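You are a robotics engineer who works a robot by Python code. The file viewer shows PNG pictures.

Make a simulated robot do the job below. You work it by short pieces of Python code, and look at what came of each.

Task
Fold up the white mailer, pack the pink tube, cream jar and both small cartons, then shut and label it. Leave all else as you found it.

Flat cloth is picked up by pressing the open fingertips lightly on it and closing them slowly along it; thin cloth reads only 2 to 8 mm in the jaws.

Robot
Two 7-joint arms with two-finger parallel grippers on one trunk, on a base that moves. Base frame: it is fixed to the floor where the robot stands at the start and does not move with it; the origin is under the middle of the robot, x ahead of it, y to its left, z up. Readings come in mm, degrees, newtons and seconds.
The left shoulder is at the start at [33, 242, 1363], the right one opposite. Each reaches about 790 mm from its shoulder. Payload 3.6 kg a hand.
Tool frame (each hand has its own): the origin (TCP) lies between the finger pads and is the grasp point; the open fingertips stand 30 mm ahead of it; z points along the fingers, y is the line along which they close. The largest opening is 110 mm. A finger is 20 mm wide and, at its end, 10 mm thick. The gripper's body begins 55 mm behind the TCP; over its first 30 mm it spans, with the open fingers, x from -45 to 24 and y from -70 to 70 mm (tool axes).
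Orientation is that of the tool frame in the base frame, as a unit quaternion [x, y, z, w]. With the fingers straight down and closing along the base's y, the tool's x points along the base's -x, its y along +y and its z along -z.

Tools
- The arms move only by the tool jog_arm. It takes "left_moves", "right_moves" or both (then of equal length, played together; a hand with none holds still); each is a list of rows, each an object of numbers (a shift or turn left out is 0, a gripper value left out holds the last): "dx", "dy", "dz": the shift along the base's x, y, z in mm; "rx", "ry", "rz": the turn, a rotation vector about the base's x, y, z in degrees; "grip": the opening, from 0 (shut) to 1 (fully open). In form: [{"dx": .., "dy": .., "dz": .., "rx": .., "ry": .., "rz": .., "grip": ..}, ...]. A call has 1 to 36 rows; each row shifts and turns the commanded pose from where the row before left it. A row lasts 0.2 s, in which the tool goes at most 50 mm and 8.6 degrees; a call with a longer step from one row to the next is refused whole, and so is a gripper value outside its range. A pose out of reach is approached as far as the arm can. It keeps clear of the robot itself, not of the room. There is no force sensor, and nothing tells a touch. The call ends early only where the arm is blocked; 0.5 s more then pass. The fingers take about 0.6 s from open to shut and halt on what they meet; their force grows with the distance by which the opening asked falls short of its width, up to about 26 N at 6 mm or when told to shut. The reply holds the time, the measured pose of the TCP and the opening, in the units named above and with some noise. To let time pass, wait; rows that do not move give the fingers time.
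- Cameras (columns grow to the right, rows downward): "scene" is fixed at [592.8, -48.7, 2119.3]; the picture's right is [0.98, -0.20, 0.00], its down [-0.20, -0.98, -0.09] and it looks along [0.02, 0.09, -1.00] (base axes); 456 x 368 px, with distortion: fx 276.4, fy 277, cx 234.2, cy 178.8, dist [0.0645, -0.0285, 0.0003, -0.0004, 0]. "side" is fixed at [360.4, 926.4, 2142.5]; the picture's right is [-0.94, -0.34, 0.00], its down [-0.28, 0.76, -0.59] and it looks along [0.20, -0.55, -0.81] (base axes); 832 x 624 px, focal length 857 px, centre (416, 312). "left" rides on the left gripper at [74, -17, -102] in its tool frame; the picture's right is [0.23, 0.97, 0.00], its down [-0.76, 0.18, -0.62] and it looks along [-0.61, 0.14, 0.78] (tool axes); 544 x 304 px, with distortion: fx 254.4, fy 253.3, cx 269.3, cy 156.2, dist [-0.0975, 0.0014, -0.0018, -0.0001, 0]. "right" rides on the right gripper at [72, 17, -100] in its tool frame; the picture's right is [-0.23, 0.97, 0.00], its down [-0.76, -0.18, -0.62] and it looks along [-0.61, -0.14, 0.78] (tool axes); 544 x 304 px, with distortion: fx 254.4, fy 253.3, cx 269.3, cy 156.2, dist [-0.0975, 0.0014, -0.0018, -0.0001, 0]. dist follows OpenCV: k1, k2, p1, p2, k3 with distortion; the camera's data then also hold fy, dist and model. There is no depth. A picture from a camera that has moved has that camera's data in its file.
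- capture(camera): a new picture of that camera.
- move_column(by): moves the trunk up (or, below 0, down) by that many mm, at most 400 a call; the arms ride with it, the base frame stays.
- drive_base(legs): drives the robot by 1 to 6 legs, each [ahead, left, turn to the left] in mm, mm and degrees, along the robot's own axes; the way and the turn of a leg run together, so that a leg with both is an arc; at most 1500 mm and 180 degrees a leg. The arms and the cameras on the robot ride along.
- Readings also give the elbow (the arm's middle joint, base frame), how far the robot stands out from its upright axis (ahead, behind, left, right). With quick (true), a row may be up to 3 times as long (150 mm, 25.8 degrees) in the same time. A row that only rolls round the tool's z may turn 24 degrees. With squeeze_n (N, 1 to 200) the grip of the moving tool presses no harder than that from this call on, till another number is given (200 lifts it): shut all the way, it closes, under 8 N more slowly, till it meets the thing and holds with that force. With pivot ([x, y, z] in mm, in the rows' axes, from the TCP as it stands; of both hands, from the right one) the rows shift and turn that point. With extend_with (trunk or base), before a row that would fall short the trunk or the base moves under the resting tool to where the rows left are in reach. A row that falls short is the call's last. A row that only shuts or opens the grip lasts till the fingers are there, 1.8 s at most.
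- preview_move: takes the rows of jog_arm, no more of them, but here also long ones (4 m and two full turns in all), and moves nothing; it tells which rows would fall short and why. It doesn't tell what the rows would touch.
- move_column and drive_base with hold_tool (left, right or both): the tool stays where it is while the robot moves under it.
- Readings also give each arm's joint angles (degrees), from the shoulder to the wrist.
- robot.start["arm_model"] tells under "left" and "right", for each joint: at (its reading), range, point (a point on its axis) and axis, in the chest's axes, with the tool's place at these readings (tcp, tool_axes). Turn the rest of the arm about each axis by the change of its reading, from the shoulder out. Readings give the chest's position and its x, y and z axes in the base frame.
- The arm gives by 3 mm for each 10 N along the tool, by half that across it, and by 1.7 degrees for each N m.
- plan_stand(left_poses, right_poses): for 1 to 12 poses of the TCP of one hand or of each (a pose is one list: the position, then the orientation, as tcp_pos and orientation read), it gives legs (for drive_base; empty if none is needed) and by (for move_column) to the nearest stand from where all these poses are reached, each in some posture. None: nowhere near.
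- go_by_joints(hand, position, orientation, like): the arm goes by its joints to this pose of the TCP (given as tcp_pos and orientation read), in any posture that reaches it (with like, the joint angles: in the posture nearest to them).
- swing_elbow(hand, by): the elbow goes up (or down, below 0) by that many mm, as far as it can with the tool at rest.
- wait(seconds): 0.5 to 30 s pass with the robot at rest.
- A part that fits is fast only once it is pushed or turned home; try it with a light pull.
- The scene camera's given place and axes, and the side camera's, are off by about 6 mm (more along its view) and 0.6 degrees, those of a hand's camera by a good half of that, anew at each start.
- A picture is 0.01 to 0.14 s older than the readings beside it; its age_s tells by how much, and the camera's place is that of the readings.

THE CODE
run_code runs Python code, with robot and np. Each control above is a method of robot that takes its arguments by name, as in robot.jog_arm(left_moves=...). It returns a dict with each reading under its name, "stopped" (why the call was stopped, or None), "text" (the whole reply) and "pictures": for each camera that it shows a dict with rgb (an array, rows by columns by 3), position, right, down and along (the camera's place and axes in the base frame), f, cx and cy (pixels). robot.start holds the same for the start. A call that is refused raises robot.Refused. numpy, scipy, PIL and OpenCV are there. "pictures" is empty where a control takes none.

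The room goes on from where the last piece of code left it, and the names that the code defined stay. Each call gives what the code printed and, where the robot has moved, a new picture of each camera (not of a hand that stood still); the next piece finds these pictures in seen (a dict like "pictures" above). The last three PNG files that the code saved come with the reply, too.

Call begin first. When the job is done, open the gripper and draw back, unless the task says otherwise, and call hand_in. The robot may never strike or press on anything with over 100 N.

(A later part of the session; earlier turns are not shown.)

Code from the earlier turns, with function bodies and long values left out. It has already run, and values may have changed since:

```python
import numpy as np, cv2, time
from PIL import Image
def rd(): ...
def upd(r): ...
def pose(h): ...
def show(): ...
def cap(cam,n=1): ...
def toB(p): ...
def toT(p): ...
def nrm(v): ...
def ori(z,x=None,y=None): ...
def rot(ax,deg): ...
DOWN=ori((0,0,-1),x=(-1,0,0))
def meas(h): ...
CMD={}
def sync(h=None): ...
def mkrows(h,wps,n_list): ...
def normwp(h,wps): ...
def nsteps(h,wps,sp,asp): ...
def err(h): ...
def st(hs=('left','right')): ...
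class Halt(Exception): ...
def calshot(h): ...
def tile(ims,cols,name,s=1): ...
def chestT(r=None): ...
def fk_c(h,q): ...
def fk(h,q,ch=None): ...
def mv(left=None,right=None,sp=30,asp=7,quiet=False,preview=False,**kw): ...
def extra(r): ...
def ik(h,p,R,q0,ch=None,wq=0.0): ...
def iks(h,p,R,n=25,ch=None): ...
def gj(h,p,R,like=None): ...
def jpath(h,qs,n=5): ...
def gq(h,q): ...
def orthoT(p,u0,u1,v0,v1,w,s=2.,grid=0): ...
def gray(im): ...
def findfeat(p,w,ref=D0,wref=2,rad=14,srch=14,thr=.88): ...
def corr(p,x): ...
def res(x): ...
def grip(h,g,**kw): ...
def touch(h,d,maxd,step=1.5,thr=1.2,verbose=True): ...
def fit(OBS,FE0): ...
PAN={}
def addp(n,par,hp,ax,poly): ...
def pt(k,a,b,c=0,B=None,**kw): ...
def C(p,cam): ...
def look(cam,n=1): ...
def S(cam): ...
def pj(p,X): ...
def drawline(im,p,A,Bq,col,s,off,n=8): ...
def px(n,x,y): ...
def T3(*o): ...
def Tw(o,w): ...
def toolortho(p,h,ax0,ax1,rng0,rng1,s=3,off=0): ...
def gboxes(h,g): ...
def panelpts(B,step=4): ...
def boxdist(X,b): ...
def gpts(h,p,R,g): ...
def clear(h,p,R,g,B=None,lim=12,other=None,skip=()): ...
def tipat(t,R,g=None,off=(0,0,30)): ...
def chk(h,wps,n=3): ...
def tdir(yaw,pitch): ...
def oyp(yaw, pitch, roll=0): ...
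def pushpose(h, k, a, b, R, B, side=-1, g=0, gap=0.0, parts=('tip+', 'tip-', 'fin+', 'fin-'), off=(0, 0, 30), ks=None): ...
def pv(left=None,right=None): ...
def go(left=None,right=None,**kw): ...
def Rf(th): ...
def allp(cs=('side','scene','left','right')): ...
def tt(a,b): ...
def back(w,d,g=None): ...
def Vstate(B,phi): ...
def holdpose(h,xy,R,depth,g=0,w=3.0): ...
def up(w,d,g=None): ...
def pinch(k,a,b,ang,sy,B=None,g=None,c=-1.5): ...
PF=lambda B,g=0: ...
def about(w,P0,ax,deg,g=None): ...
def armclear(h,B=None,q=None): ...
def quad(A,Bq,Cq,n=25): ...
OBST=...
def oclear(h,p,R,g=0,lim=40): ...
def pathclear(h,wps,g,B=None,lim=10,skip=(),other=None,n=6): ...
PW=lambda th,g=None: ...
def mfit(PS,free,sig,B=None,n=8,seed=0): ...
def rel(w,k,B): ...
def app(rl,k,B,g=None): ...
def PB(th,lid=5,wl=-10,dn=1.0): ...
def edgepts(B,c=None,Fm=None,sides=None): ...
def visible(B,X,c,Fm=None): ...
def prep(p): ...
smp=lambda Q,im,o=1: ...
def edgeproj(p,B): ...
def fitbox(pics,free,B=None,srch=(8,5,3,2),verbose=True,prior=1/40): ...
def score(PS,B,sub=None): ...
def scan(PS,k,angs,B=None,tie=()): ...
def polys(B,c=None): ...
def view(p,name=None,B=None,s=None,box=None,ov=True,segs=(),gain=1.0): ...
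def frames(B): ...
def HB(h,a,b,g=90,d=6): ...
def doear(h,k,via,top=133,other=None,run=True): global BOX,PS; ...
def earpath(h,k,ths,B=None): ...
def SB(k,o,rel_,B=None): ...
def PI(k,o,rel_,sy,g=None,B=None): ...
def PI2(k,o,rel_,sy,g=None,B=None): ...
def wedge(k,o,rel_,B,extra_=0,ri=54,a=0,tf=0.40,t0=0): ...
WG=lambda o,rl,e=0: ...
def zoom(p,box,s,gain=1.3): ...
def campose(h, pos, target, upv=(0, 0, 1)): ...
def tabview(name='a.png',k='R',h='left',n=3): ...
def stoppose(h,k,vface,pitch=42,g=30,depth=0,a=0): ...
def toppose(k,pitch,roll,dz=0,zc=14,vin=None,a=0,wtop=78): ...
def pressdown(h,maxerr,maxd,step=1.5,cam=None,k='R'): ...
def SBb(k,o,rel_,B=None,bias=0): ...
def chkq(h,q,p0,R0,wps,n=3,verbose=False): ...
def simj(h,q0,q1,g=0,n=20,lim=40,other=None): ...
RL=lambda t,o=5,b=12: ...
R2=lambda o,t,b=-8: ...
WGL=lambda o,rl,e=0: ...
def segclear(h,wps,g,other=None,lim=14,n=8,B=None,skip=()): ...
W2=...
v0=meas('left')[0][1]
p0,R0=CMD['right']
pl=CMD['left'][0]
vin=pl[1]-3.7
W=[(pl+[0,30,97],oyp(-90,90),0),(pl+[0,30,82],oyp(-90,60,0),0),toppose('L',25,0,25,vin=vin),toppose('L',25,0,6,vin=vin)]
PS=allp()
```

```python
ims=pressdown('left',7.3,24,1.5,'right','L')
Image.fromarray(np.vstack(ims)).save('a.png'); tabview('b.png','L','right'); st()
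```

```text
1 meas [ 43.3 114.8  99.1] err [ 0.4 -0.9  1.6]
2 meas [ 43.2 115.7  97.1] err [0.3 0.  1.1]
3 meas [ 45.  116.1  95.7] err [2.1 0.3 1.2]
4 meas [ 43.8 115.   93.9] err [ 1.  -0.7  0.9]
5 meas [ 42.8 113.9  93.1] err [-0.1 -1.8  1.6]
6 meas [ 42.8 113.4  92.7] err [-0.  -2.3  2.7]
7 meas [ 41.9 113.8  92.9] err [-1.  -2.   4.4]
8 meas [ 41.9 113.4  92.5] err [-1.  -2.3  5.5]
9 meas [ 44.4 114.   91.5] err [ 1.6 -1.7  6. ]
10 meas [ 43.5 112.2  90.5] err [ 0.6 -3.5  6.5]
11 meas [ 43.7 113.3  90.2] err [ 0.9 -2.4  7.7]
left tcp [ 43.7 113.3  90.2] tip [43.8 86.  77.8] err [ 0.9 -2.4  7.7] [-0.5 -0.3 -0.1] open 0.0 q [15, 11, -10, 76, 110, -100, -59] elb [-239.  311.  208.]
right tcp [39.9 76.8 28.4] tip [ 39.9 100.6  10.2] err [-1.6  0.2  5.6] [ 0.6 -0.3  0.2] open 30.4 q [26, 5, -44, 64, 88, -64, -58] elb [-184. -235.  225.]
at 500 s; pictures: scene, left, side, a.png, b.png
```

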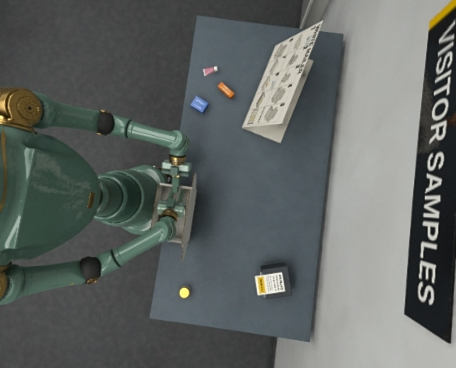

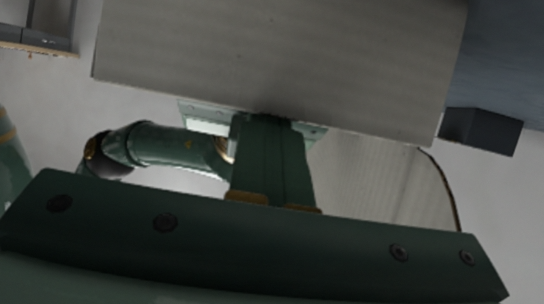

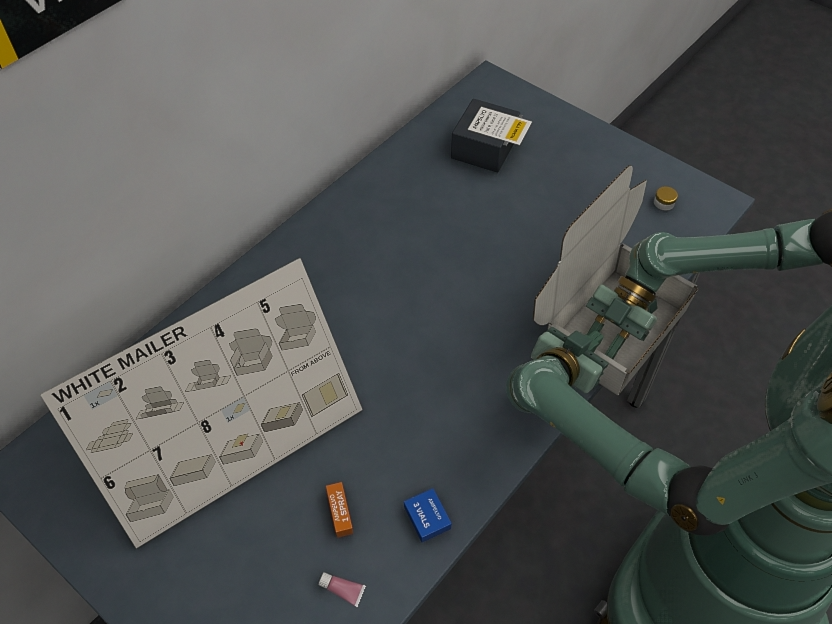

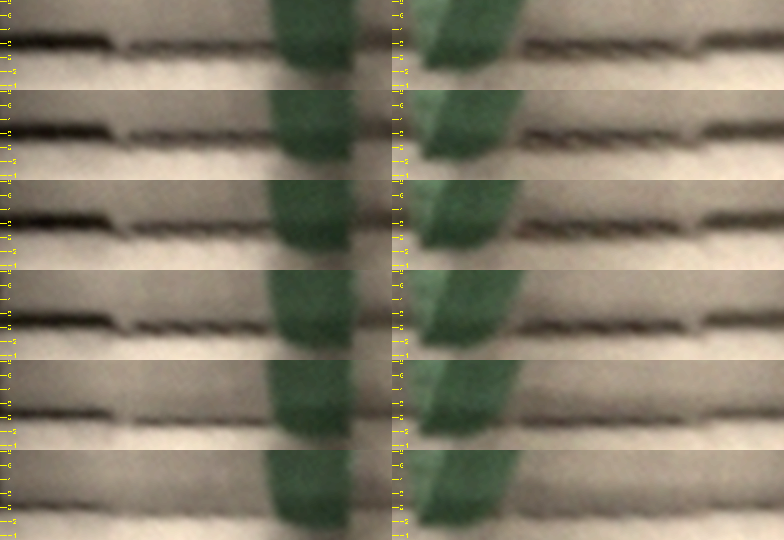

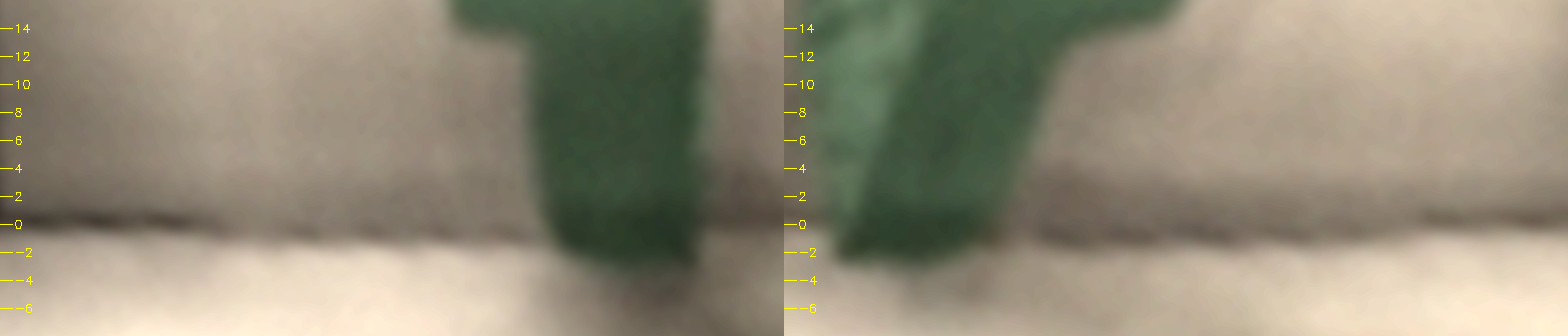

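```python
ims=pressdown('left',9.6,3.1,1.5,'right','L')
p0,R=CMD['left']
for dz in (6,14,32):
    mv(left=[(p0+[0,0,dz],R)],quiet=True,sp=5); ims.append(tabview(None,'L','right',1)[1][110:290:2,::2])
p0,R=CMD['right']
for d in ([0,0,6.5],[0,-3,8],[0,-12,9]):
    mv(right=[(p0+d,R)],quiet=True,sp=3); ims.append(tabview(None,'L','right',1)[1][110:290:2,::2])
Image.fromarray(np.vstack(ims)).save('a.png'); view(look('right'),'b.png',gain=1.4); st()
```

```text
1 meas [ 43.7 113.3  90.2] err [ 0.9 -2.4  9.2]
2 meas [ 43.3 113.   88.7] err [ 0.5 -2.7  9.2]
left tcp [ 43.3 115.7 112.2] tip [43.3 88.5 99.5] err [ 0.4 -0.   0.7] [ 0.1 -0.  -0.1] open 0.0 q [15, 13, -11, 82, 110, -100, -54] elb [-243.  324.  209.]
right tcp [39.2 65.3 33.3] tip [39.2 89.  14.9] err [-2.4  0.7  1.5] [ 0.1 -0.3 -0. ] open 30.4 q [26, 7, -44, 68, 89, -65, -56] elb [-188. -247.  223.]
at 506 s; pictures: scene, right, left, side, a.png, b.png
```

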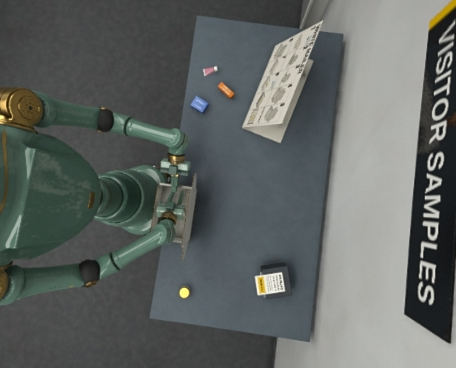

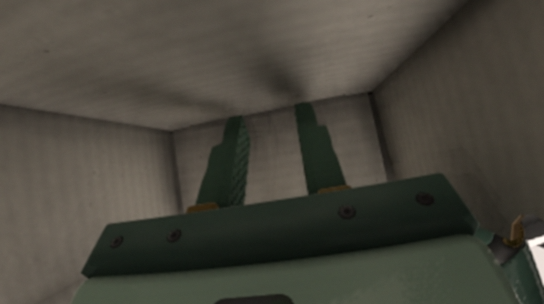

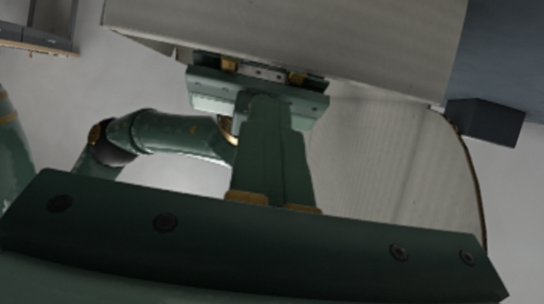

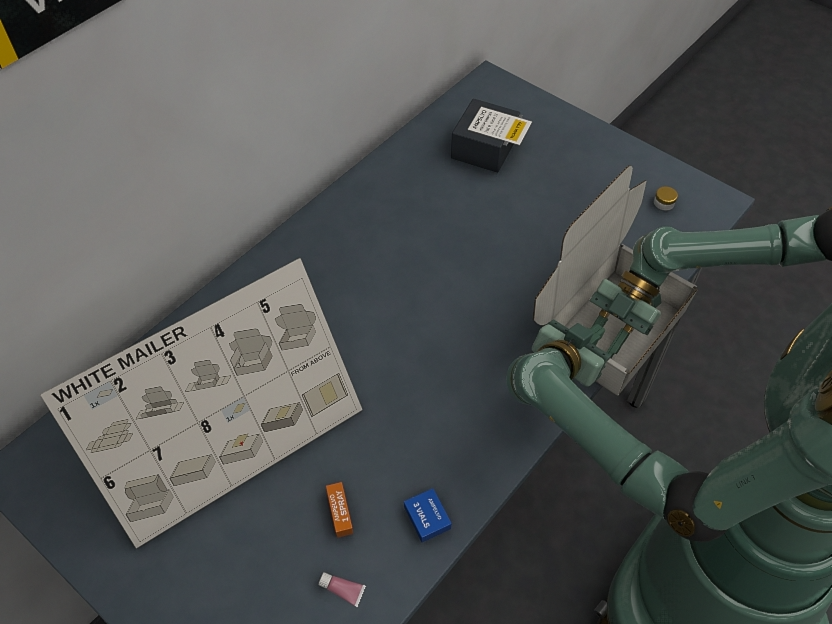

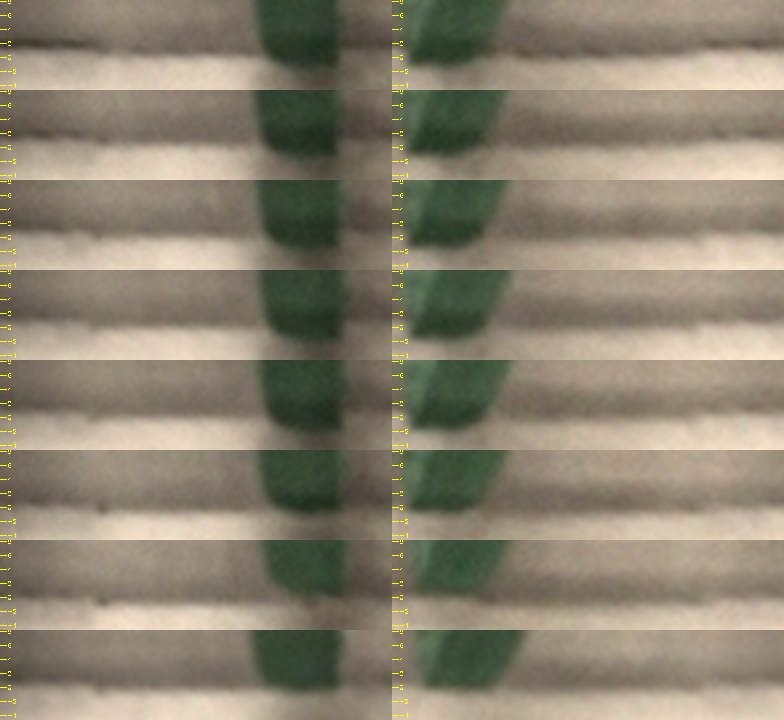

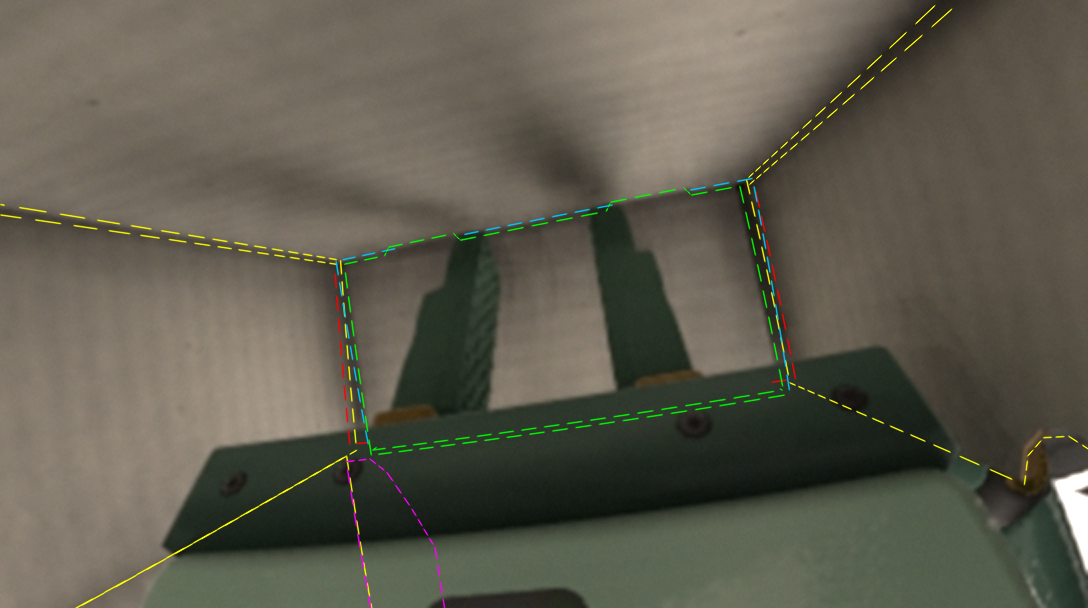

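```python
go(left=[tipat((43,150,130),oyp(-90,40)),tipat((20,240,130),oyp(-90,80)),tipat((0,260,130),DOWN)],quiet=True)
Wb=[(w[0],w[1],30) for w in W2[1:7][::-1]]
go(right=Wb[:5],sp=10,asp=3,quiet=True); go(right=[Wb[5],tipat((20,-220,140),oyp(90,80)),tipat((0,-240,140),DOWN)],quiet=True)
PS=allp(); BOX=fitbox(PS,['u','v','yaw','F','B','lid','tuck','wL','wR','oL','oR'],srch=(5,3,2))
view(PS[0],'a.png'); view(PS[2],'b.png')
p=look('side',6); Image.fromarray(cv2.resize(p['rgb'][340:560,80:370],None,fx=4,fy=4,interpolation=cv2.INTER_CUBIC)).save('c.png'); st()
print({k:np.round(PAN[k]['poly'],1).tolist() if 'poly' in PAN[k] else list(PAN[k].keys()) for k in ('lid','tuck','wL','F','iL')})
```

```text
fit {'u': 43.6, 'v': -5.4, 'yaw': 0.4, 'F': (86.4, 65), 'B': (85.1, 68), 'lid': (1.4, 72), 'tuck': (2.0, 61), 'wL': (2.2, 44), 'wR': (2.5, 55), 'oL': (87.6, 46), 'oR': (88.9, 87)} med 0.22
left tcp [  0.9 258.2 160.9] tip [  0.8 258.2 130.9] err [ 0.9 -1.8  0.9] [0.1 0.2 0.1] open 0.0 q [31, 44, -43, 116, 99, -129, 95] elb [-204.  461.  303.]
right tcp [  -2.4 -239.6  170.9] tip [  -2.3 -239.7  140.9] err [-2.4  0.4  0.9] [-0.2 -0.2  0.1] open 30.4 q [44, 54, -59, 118, 99, -114, 94] elb [-183. -463.  361.]
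{'lid': [[151.0, -108.0, 0.0], [151.0, 108.0, 0.0], [301.4, 108.0, 0.0], [301.4, -108.0, 0.0]], 'tuck': [[301.4, 103.6, 0.0], [347.8, 103.6, 0.0], [358.8, 100.7, 0.0], [366.9, 92.6, 0.0], [369.8, 81.6, 0.0], [369.8, -81.6, 0.0], [366.9, -92.6, 0.0], [358.8, -100.7, 0.0], [347.8, -103.6, 0.0], [301.4, -103.6, 0.0]], 'wL': [[153.0, 107.3, 0.0], [157.0, 124.0, 0.0], [166.5, 136.0, 0.0], [190.0, 154.0, 0.0], [217.6, 172.3, 0.0], [273.2, 172.3, 0.0], [294.4, 107.3, 0.0]], 'F': [[-77.2, -115.8, 0.0], [-77.2, 115.8, 0.0], [-149.4, 115.8, 0.0], [-149.4, 10.0, 0.0], [-144.4, 8.7, 0.0], [-140.7, 5.0, 0.0], [-139.4, 0.0, 0.0], [-140.7, -5.0, 0.0], [-144.4, -8.7, 0.0], [-149.4, -10.0, 0.0], [-149.4, -115.8, 0.0]], 'iL': [[-74.0, 199.4, 0.0], [74.0, 199.4, 0.0], [71.3, 271.2, 0.0], [55.0, 271.2, 0.0], [53.0, 274.0, 0.0], [28.0, 274.0, 0.0], [26.0, 271.2, 0.0], [-26.0, 271.2, 0.0], [-28.0, 274.0, 0.0], [-53.0, 274.0, 0.0], [-55.0, 271.2, 0.0], [-71.3, 271.2, 0.0]]}
at 519 s; pictures: scene, right, left, side, a.png, b.png, c.png
```

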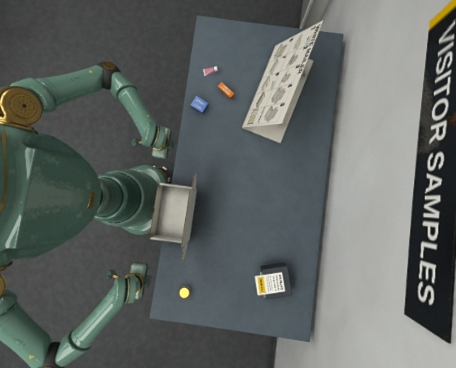

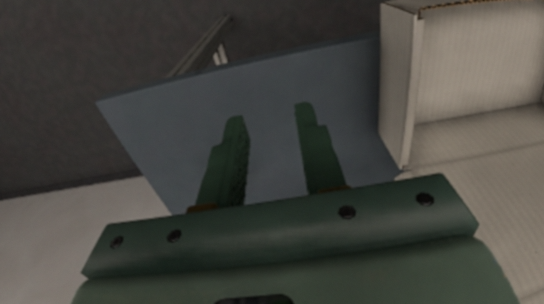

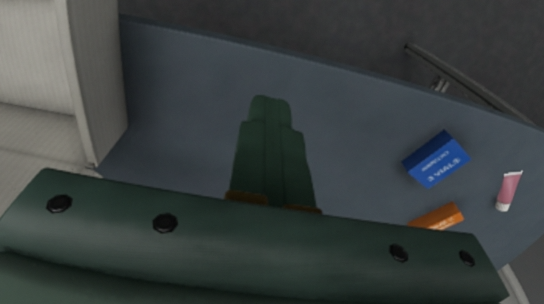

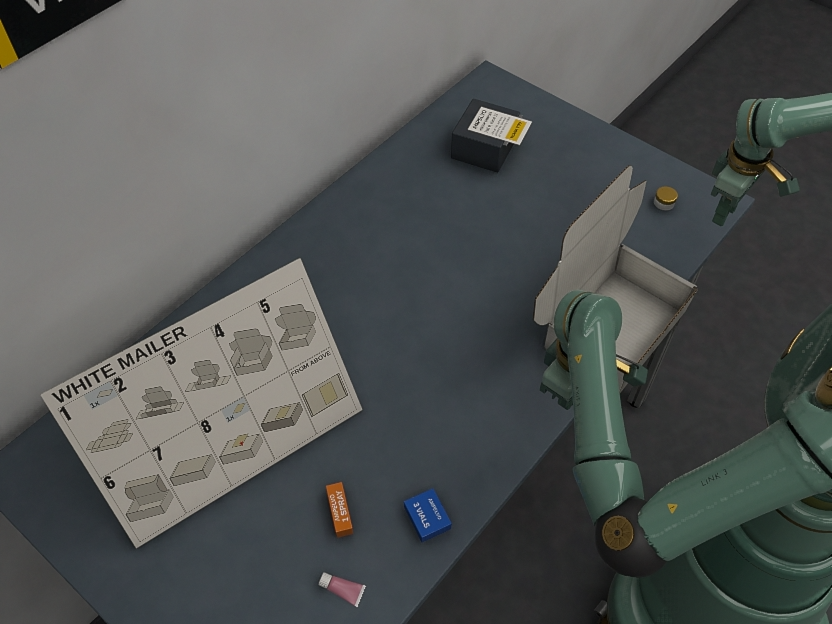

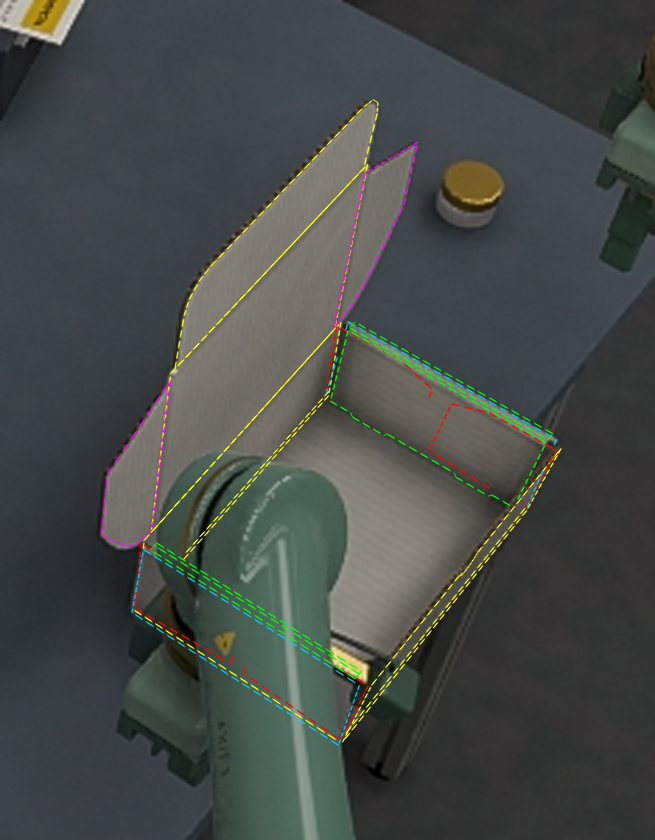

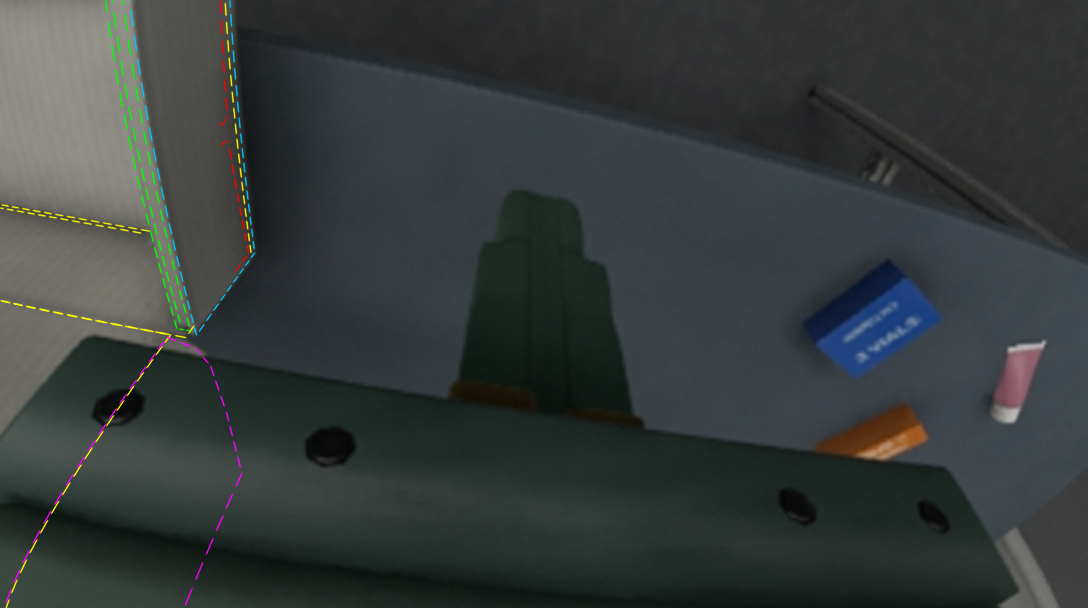

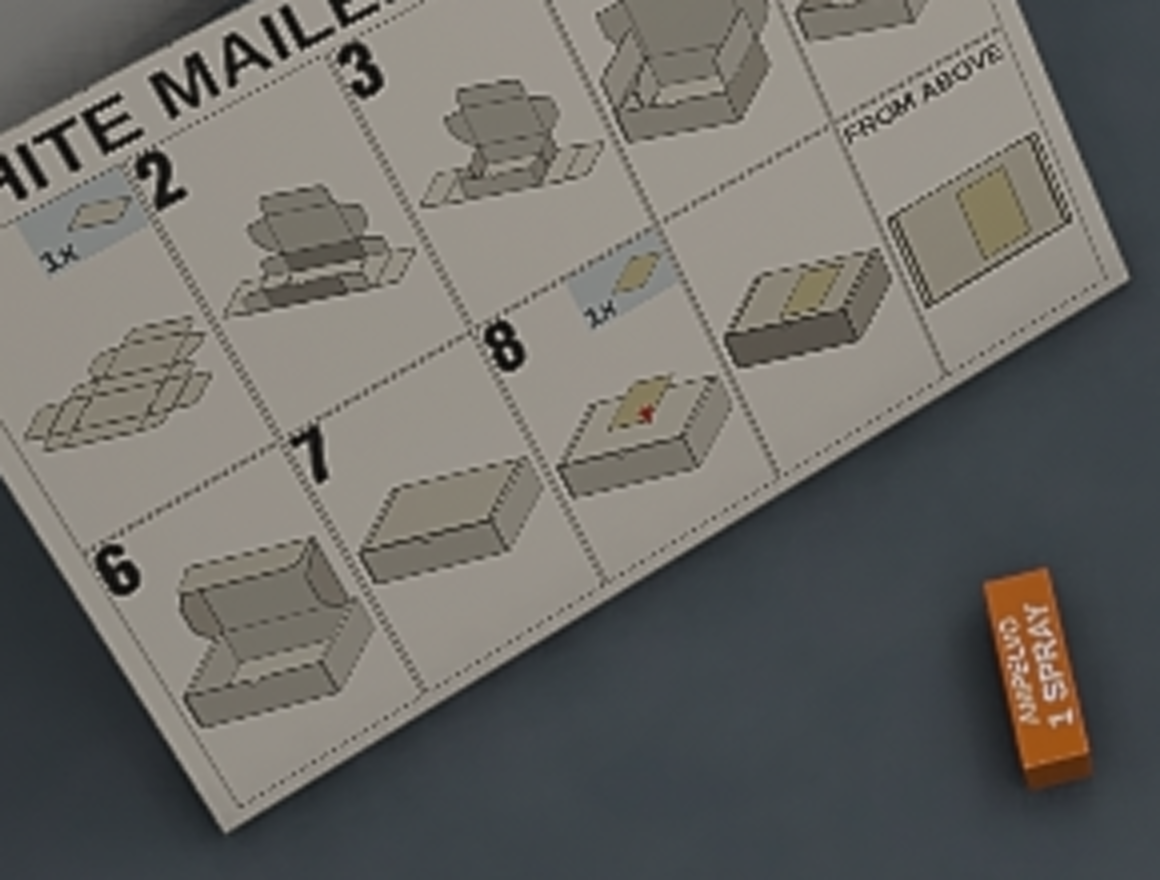

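```python
r=rd(); print({k:v for k,v in r.items() if k not in('pictures','text')})
print(r['text'][-900:])
print({k:(v.min(0).round(),v.max(0).round()) for k,v in OBST.items()})
```

```text
{'stopped': None, 'clock': 519.4, 'left_tcp_pos': [370.1, 217.7, 1010.9], 'left_orientation': [0.173, 0.985, 0.001, -0.002], 'left_opening': 0.0, 'left_joint angles': [31.3, 44.0, -42.9, 115.5, 99.1, -128.9, 95.2], 'left_elbow': [247.0, 478.1, 1152.9], 'right_tcp_pos': [196.8, -248.9, 1020.9], 'right_orientation': [0.173, 0.985, -0.002, 0.001], 'right_opening': 30.4, 'right_joint angles': [43.8, 53.9, -59.0, 118.1, 99.0, -113.8, 93.8], 'right_elbow': [-49.1, -397.0, 1211.2], "right joints allow a turn about the tool's z of": [80.0, -270.0], 'trunk travel left (down, up)': [-467.0, 296.0], 'robot x, y, heading': [-63.0, 113.4, -19.4], 'stands out': [426.0, 326.0, 521.0, 553.0], 'chest position': [-46.1, 108.5, 1352.1], 'chest axes': [[0.9422, -0.3327, -0.0399], [0.333, 0.9429, 0.0], [0.0377, -0.0133, 0.9992]]}
clock: 519.4
left_tcp_pos: [370.1, 217.7, 1010.9]
left_orientation: [0.173, 0.985, 0.001, -0.002]
left_opening: 0.0
left_joint angles: [31.3, 44.0, -42.9, 115.5, 99.1, -128.9, 95.2]
left_elbow: [247.0, 478.1, 1152.9]
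right_tcp_pos: [196.8, -248.9, 1020.9]
right_orientation: [0.173, 0.985, -0.002, 0.001]
right_opening: 30.4
right_joint angles: [43.8, 53.9, -59.0, 118.1, 99.0, -113.8, 93.8]
right_elbow: [-49.1, -397.0, 1211.2]
right joints allow a turn about the tool's z of: [80.0, -270.0]
trunk travel left (down, up): [-467.0, 296.0]
robot x, y, heading: [-63.0, 113.4, -19.4]
stands out: [426.0, 326.0, 521.0, 553.0]
chest position: [-46.1, 108.5, 1352.1]
chest axes: [[0.9422, -0.3327, -0.0399], [0.333, 0.9429, 0.0], [0.0377, -0.0133, 0.9992]]
{'card': (array([289., 377.,  -0.]), array([580., 833., 265.])), 'jar': (array([ 115., -362.,    0.]), array([ 163., -314.,   38.])), 'disp': (array([ 455., -316.,    0.]), array([ 596., -160.,   80.])), 'blue': (array([ 30., 460.,  35.]), array([120., 550.,  35.]))}
at 519 s; pictures: none, as the robot has not moved
```

```python
BOX.update(eFL=90,eBL=90,eFR=90,eBR=90,rL=90,iL=90,rR=90,iR=90,oL=89,oR=89)
def SW(k,a=-15,g=26,wt=45,B=None):
    B=B or BOX; s=1 if k=='L' else -1; P=pt('base',a,s*115.6,B=B); P[2]=wt
    return tipat(P,rot('w',B['yaw'])*DOWN,g)
wl,wr=SW('L'),SW('R')
print(pathclear('left',[up(wl,70),wl],26,lim=6),pathclear('right',[up(wr,70),wr],26,lim=6))
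go(left=[up(wl,70),up(wl,36)],right=[up(wr,70),up(wr,36)])
PS=allp(); view(PS[2],'a.png'); view(PS[3],'b.png')
```

```text
[] []
left tcp [ 29.  109.5 111.8] tip [ 29.1 109.3  81.8] err [ 1.3 -0.6  0.8] [-0.3 -0.1  0.1] open 26.2 q [37, 19, -55, 97, 85, -127, 101] elb [-148.  333.  263.]
right tcp [  27.8 -119.2  110.6] tip [  27.9 -119.3   80.6] err [-1.7  1.9 -0.4] [-0.2 -0.2  0.2] open 25.7 q [45, 30, -66, 101, 88, -114, 99] elb [-132. -362.  303.]
at 522 s; pictures: scene, right, left, side, a.png, b.png
```

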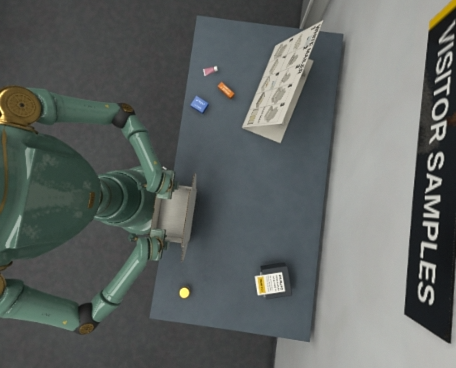

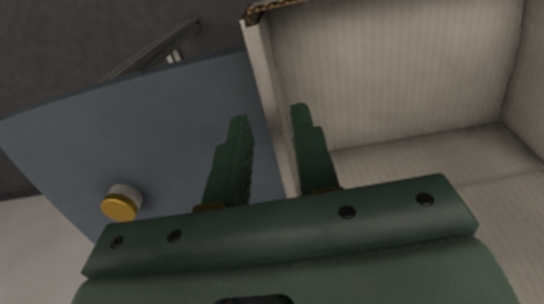

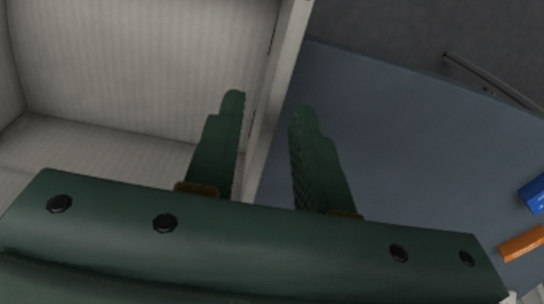

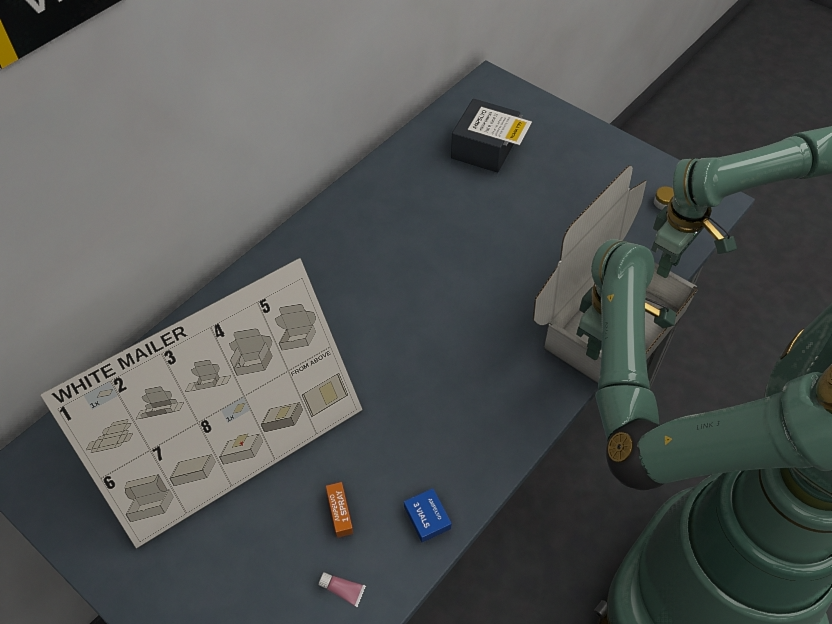

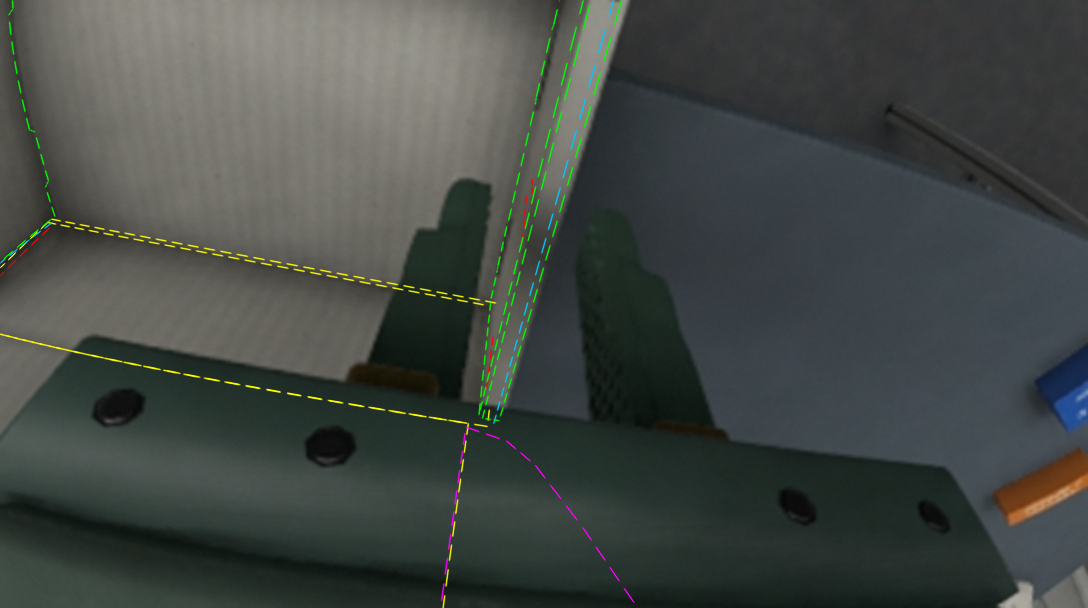

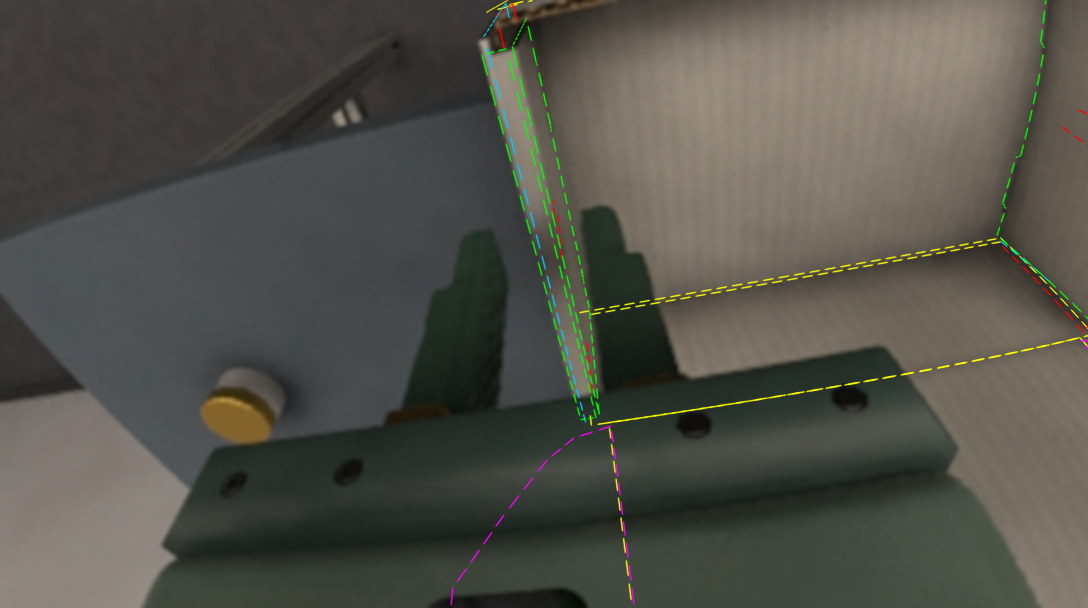

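```python
go(left=[wl],right=[wr],sp=12,quiet=True)
print(grip('left',0)); print(grip('right',14)); st()
d=np.array([70,95,0.8]); pl=CMD['left']; pr=CMD['right']
go(left=[(pl[0]+[0,0,.8],pl[1]),(pl[0]+d,pl[1])],right=[(pr[0]+[0,0,.8],pr[1]),(pr[0]+d,pr[1])],sp=8)
grip('left',24); grip('right',24)
pl=CMD['left']; pr=CMD['right']
go(left=[(pl[0]+[0,0,60],pl[1]),(pl[0]+[-30,70,110],DOWN)],right=[(pr[0]+[0,0,60],pr[1]),(pr[0]+[-30,-70,110],DOWN)],quiet=True)
PS=allp(); BOX=fitbox(PS,['u','v','yaw','F','B','lid'],B=dict(BOX,u=BOX['u']+70,v=BOX['v']+95),srch=(8,5,3,2)); view(PS[0],'a.png')
```

```text
8.8
13.5
left tcp [ 28.1 109.2  74.5] tip [ 28.  109.1  44.5] err [ 0.3 -0.9 -0.5] [-0.2  0.2  0.1] open 8.8 q [34, 18, -55, 92, 77, -120, 94] elb [-161.  330.  256.]
right tcp [  27.2 -120.7   75.6] tip [  27.2 -120.8   45.6] err [-2.3  0.4  0.6] [-0.2 -0.   0.2] open 13.5 q [42, 29, -66, 96, 82, -109, 93] elb [-142. -355.  293.]
left tcp [ 97.2 204.8  75.8] tip [ 97.1 204.8  45.8] err [-0.6 -0.3 -0. ] [-0.   0.1  0.2] open 8.8 q [39, 24, -49, 80, 78, -112, 74] elb [-144.  360.  280.]
right tcp [ 98.3 -23.6  76.8] tip [ 98.4 -23.7  46.8] err [-1.1  2.5  1. ] [-0.2 -0.   0.2] open 13.5 q [50, 7, -67, 67, 79, -105, 86] elb [ -91. -238.  303.]
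fit {'u': 115.3, 'v': 88.9, 'yaw': 0.5, 'F': (87.3, 97), 'B': (85.0, 83), 'lid': (1.5, 81)} med 0.2
at 530 s; pictures: scene, right, left, side, a.png
```

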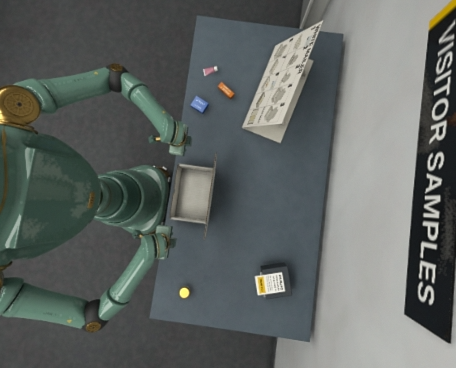

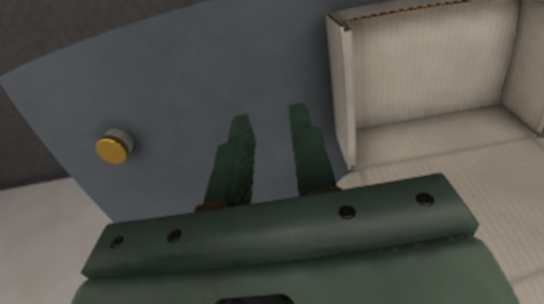

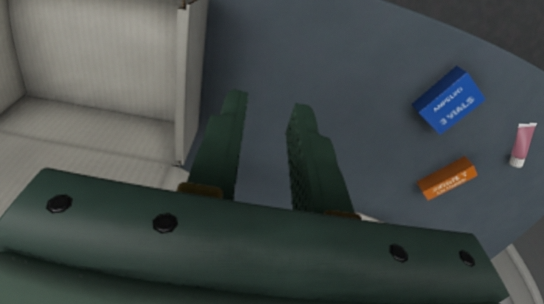

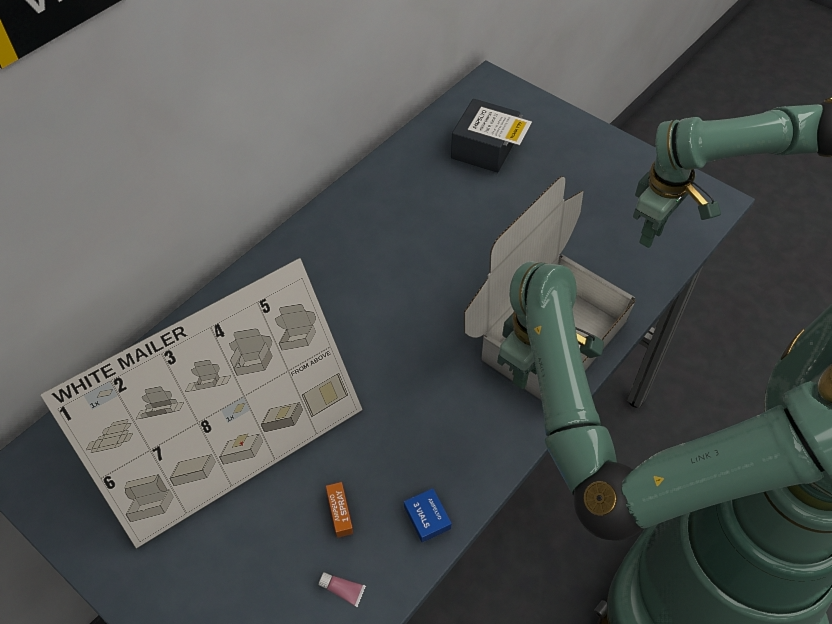

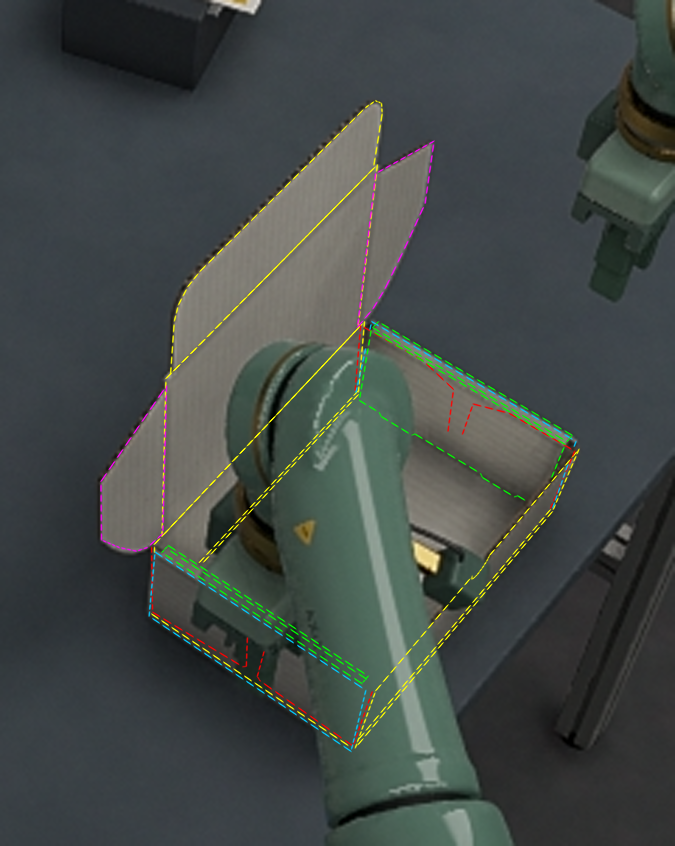

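```python
r=upd(robot.drive_base(legs=[[85,85,0]],hold_tool='both')); print(extra(r)); sync(); st(); print(toT(rd()['chest position']), rd()['robot x, y, heading'])
go(left=[tipat((60,420,150),DOWN,70),tipat((110,580,130),DOWN,70)],right=[tipat((110,-300,110),DOWN,70)])
PS=allp(); view(PS[2],'a.png',ov=False); view(PS[3],'b.png',ov=False)
```

```text
[]
left tcp [ 68.6 275.9 185.6] tip [ 68.6 275.8 155.6] err [0. 0. 0.] [0. 0. 0.] open 23.7 q [43, 39, -57, 120, 105, -132, 113] elb [-75. 523. 320.]
right tcp [ 69.6 -94.3 187.6] tip [ 69.6 -94.4 157.6] err [0. 0. 0.] [0. 0. 0.] open 23.4 q [47, 46, -62, 122, 104, -123, 109] elb [ -69. -348.  349.]
[-269.4   98.3  503.1] [47.4, 166.4, -19.6]
Traceback (most recent call last):
  File "code123", line 2, in <module>
    go(left=[tipat((60,420,150),DOWN,70),tipat((110,580,130),DOWN,70)],right=[tipat((110,-300,110),DOWN,70)])
    ~~^^^^^^^^^^^^^^^^^^^^^^^^^^^^^^^^^^^^^^^^^^^^^^^^^^^^^^^^^^^^^^^^^^^^^^^^^^^^^^^^^^^^^^^^^^^^^^^^^^^^^^^
  File "code25", line 8, in go
    t=pv(left,right)
  File "code25", line 4, in pv
    Ns=[nsteps(h,w,120,30) for h,w in W.items()]; N=np.max(np.array(Ns),0).tolist()
                                                           ~~~~~~~~^^^^
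ValueError: setting an array element with a sequence. The requested array has an inhomogeneous shape after 1 dimensions. The detected shape was (2,) + inhomogeneous part.
at 533 s; pictures: scene, side
```

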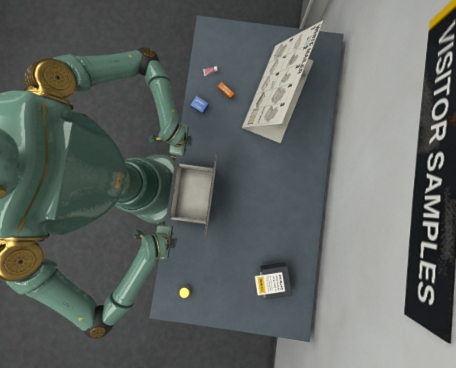

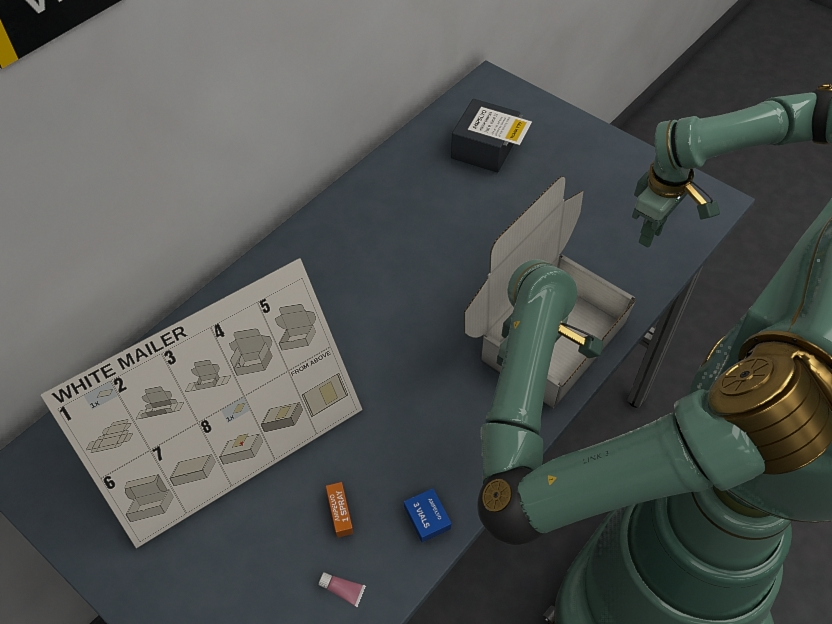

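```python
SD=look('side',4); SC=look('scene',4)
go(left=[tipat((80,420,150),DOWN,80),tipat((150,570,120),DOWN,80)],right=[tipat((90,-200,130),DOWN,70),tipat((139,-338,90),DOWN,70)])
PL=look('left',3); PR=look('right',3)
view(PL,'a.png',ov=False,gain=1.3); view(PR,'b.png',ov=False,gain=1.3); view(SD,'c.png',ov=False,box=(300,470,470,620),gain=1.3)
```

```text
left tcp [151.3 568.4 149.8] tip [151.2 568.3 119.8] err [ 1.3 -1.6 -0.2] [-0.2  0.1  0.1] open 80.0 q [31, 55, -28, 82, 96, -111, 45] elb [-139.  588.  347.]
right tcp [ 138.3 -338.3  119.2] tip [ 138.2 -338.3   89.2] err [-0.7 -0.3 -0.8] [-0.   0.2  0.2] open 70.1 q [34, 60, -44, 88, 95, -97, 48] elb [-136. -400.  370.]
at 536 s; pictures: scene, right, left, side, a.png, b.png, c.png
```

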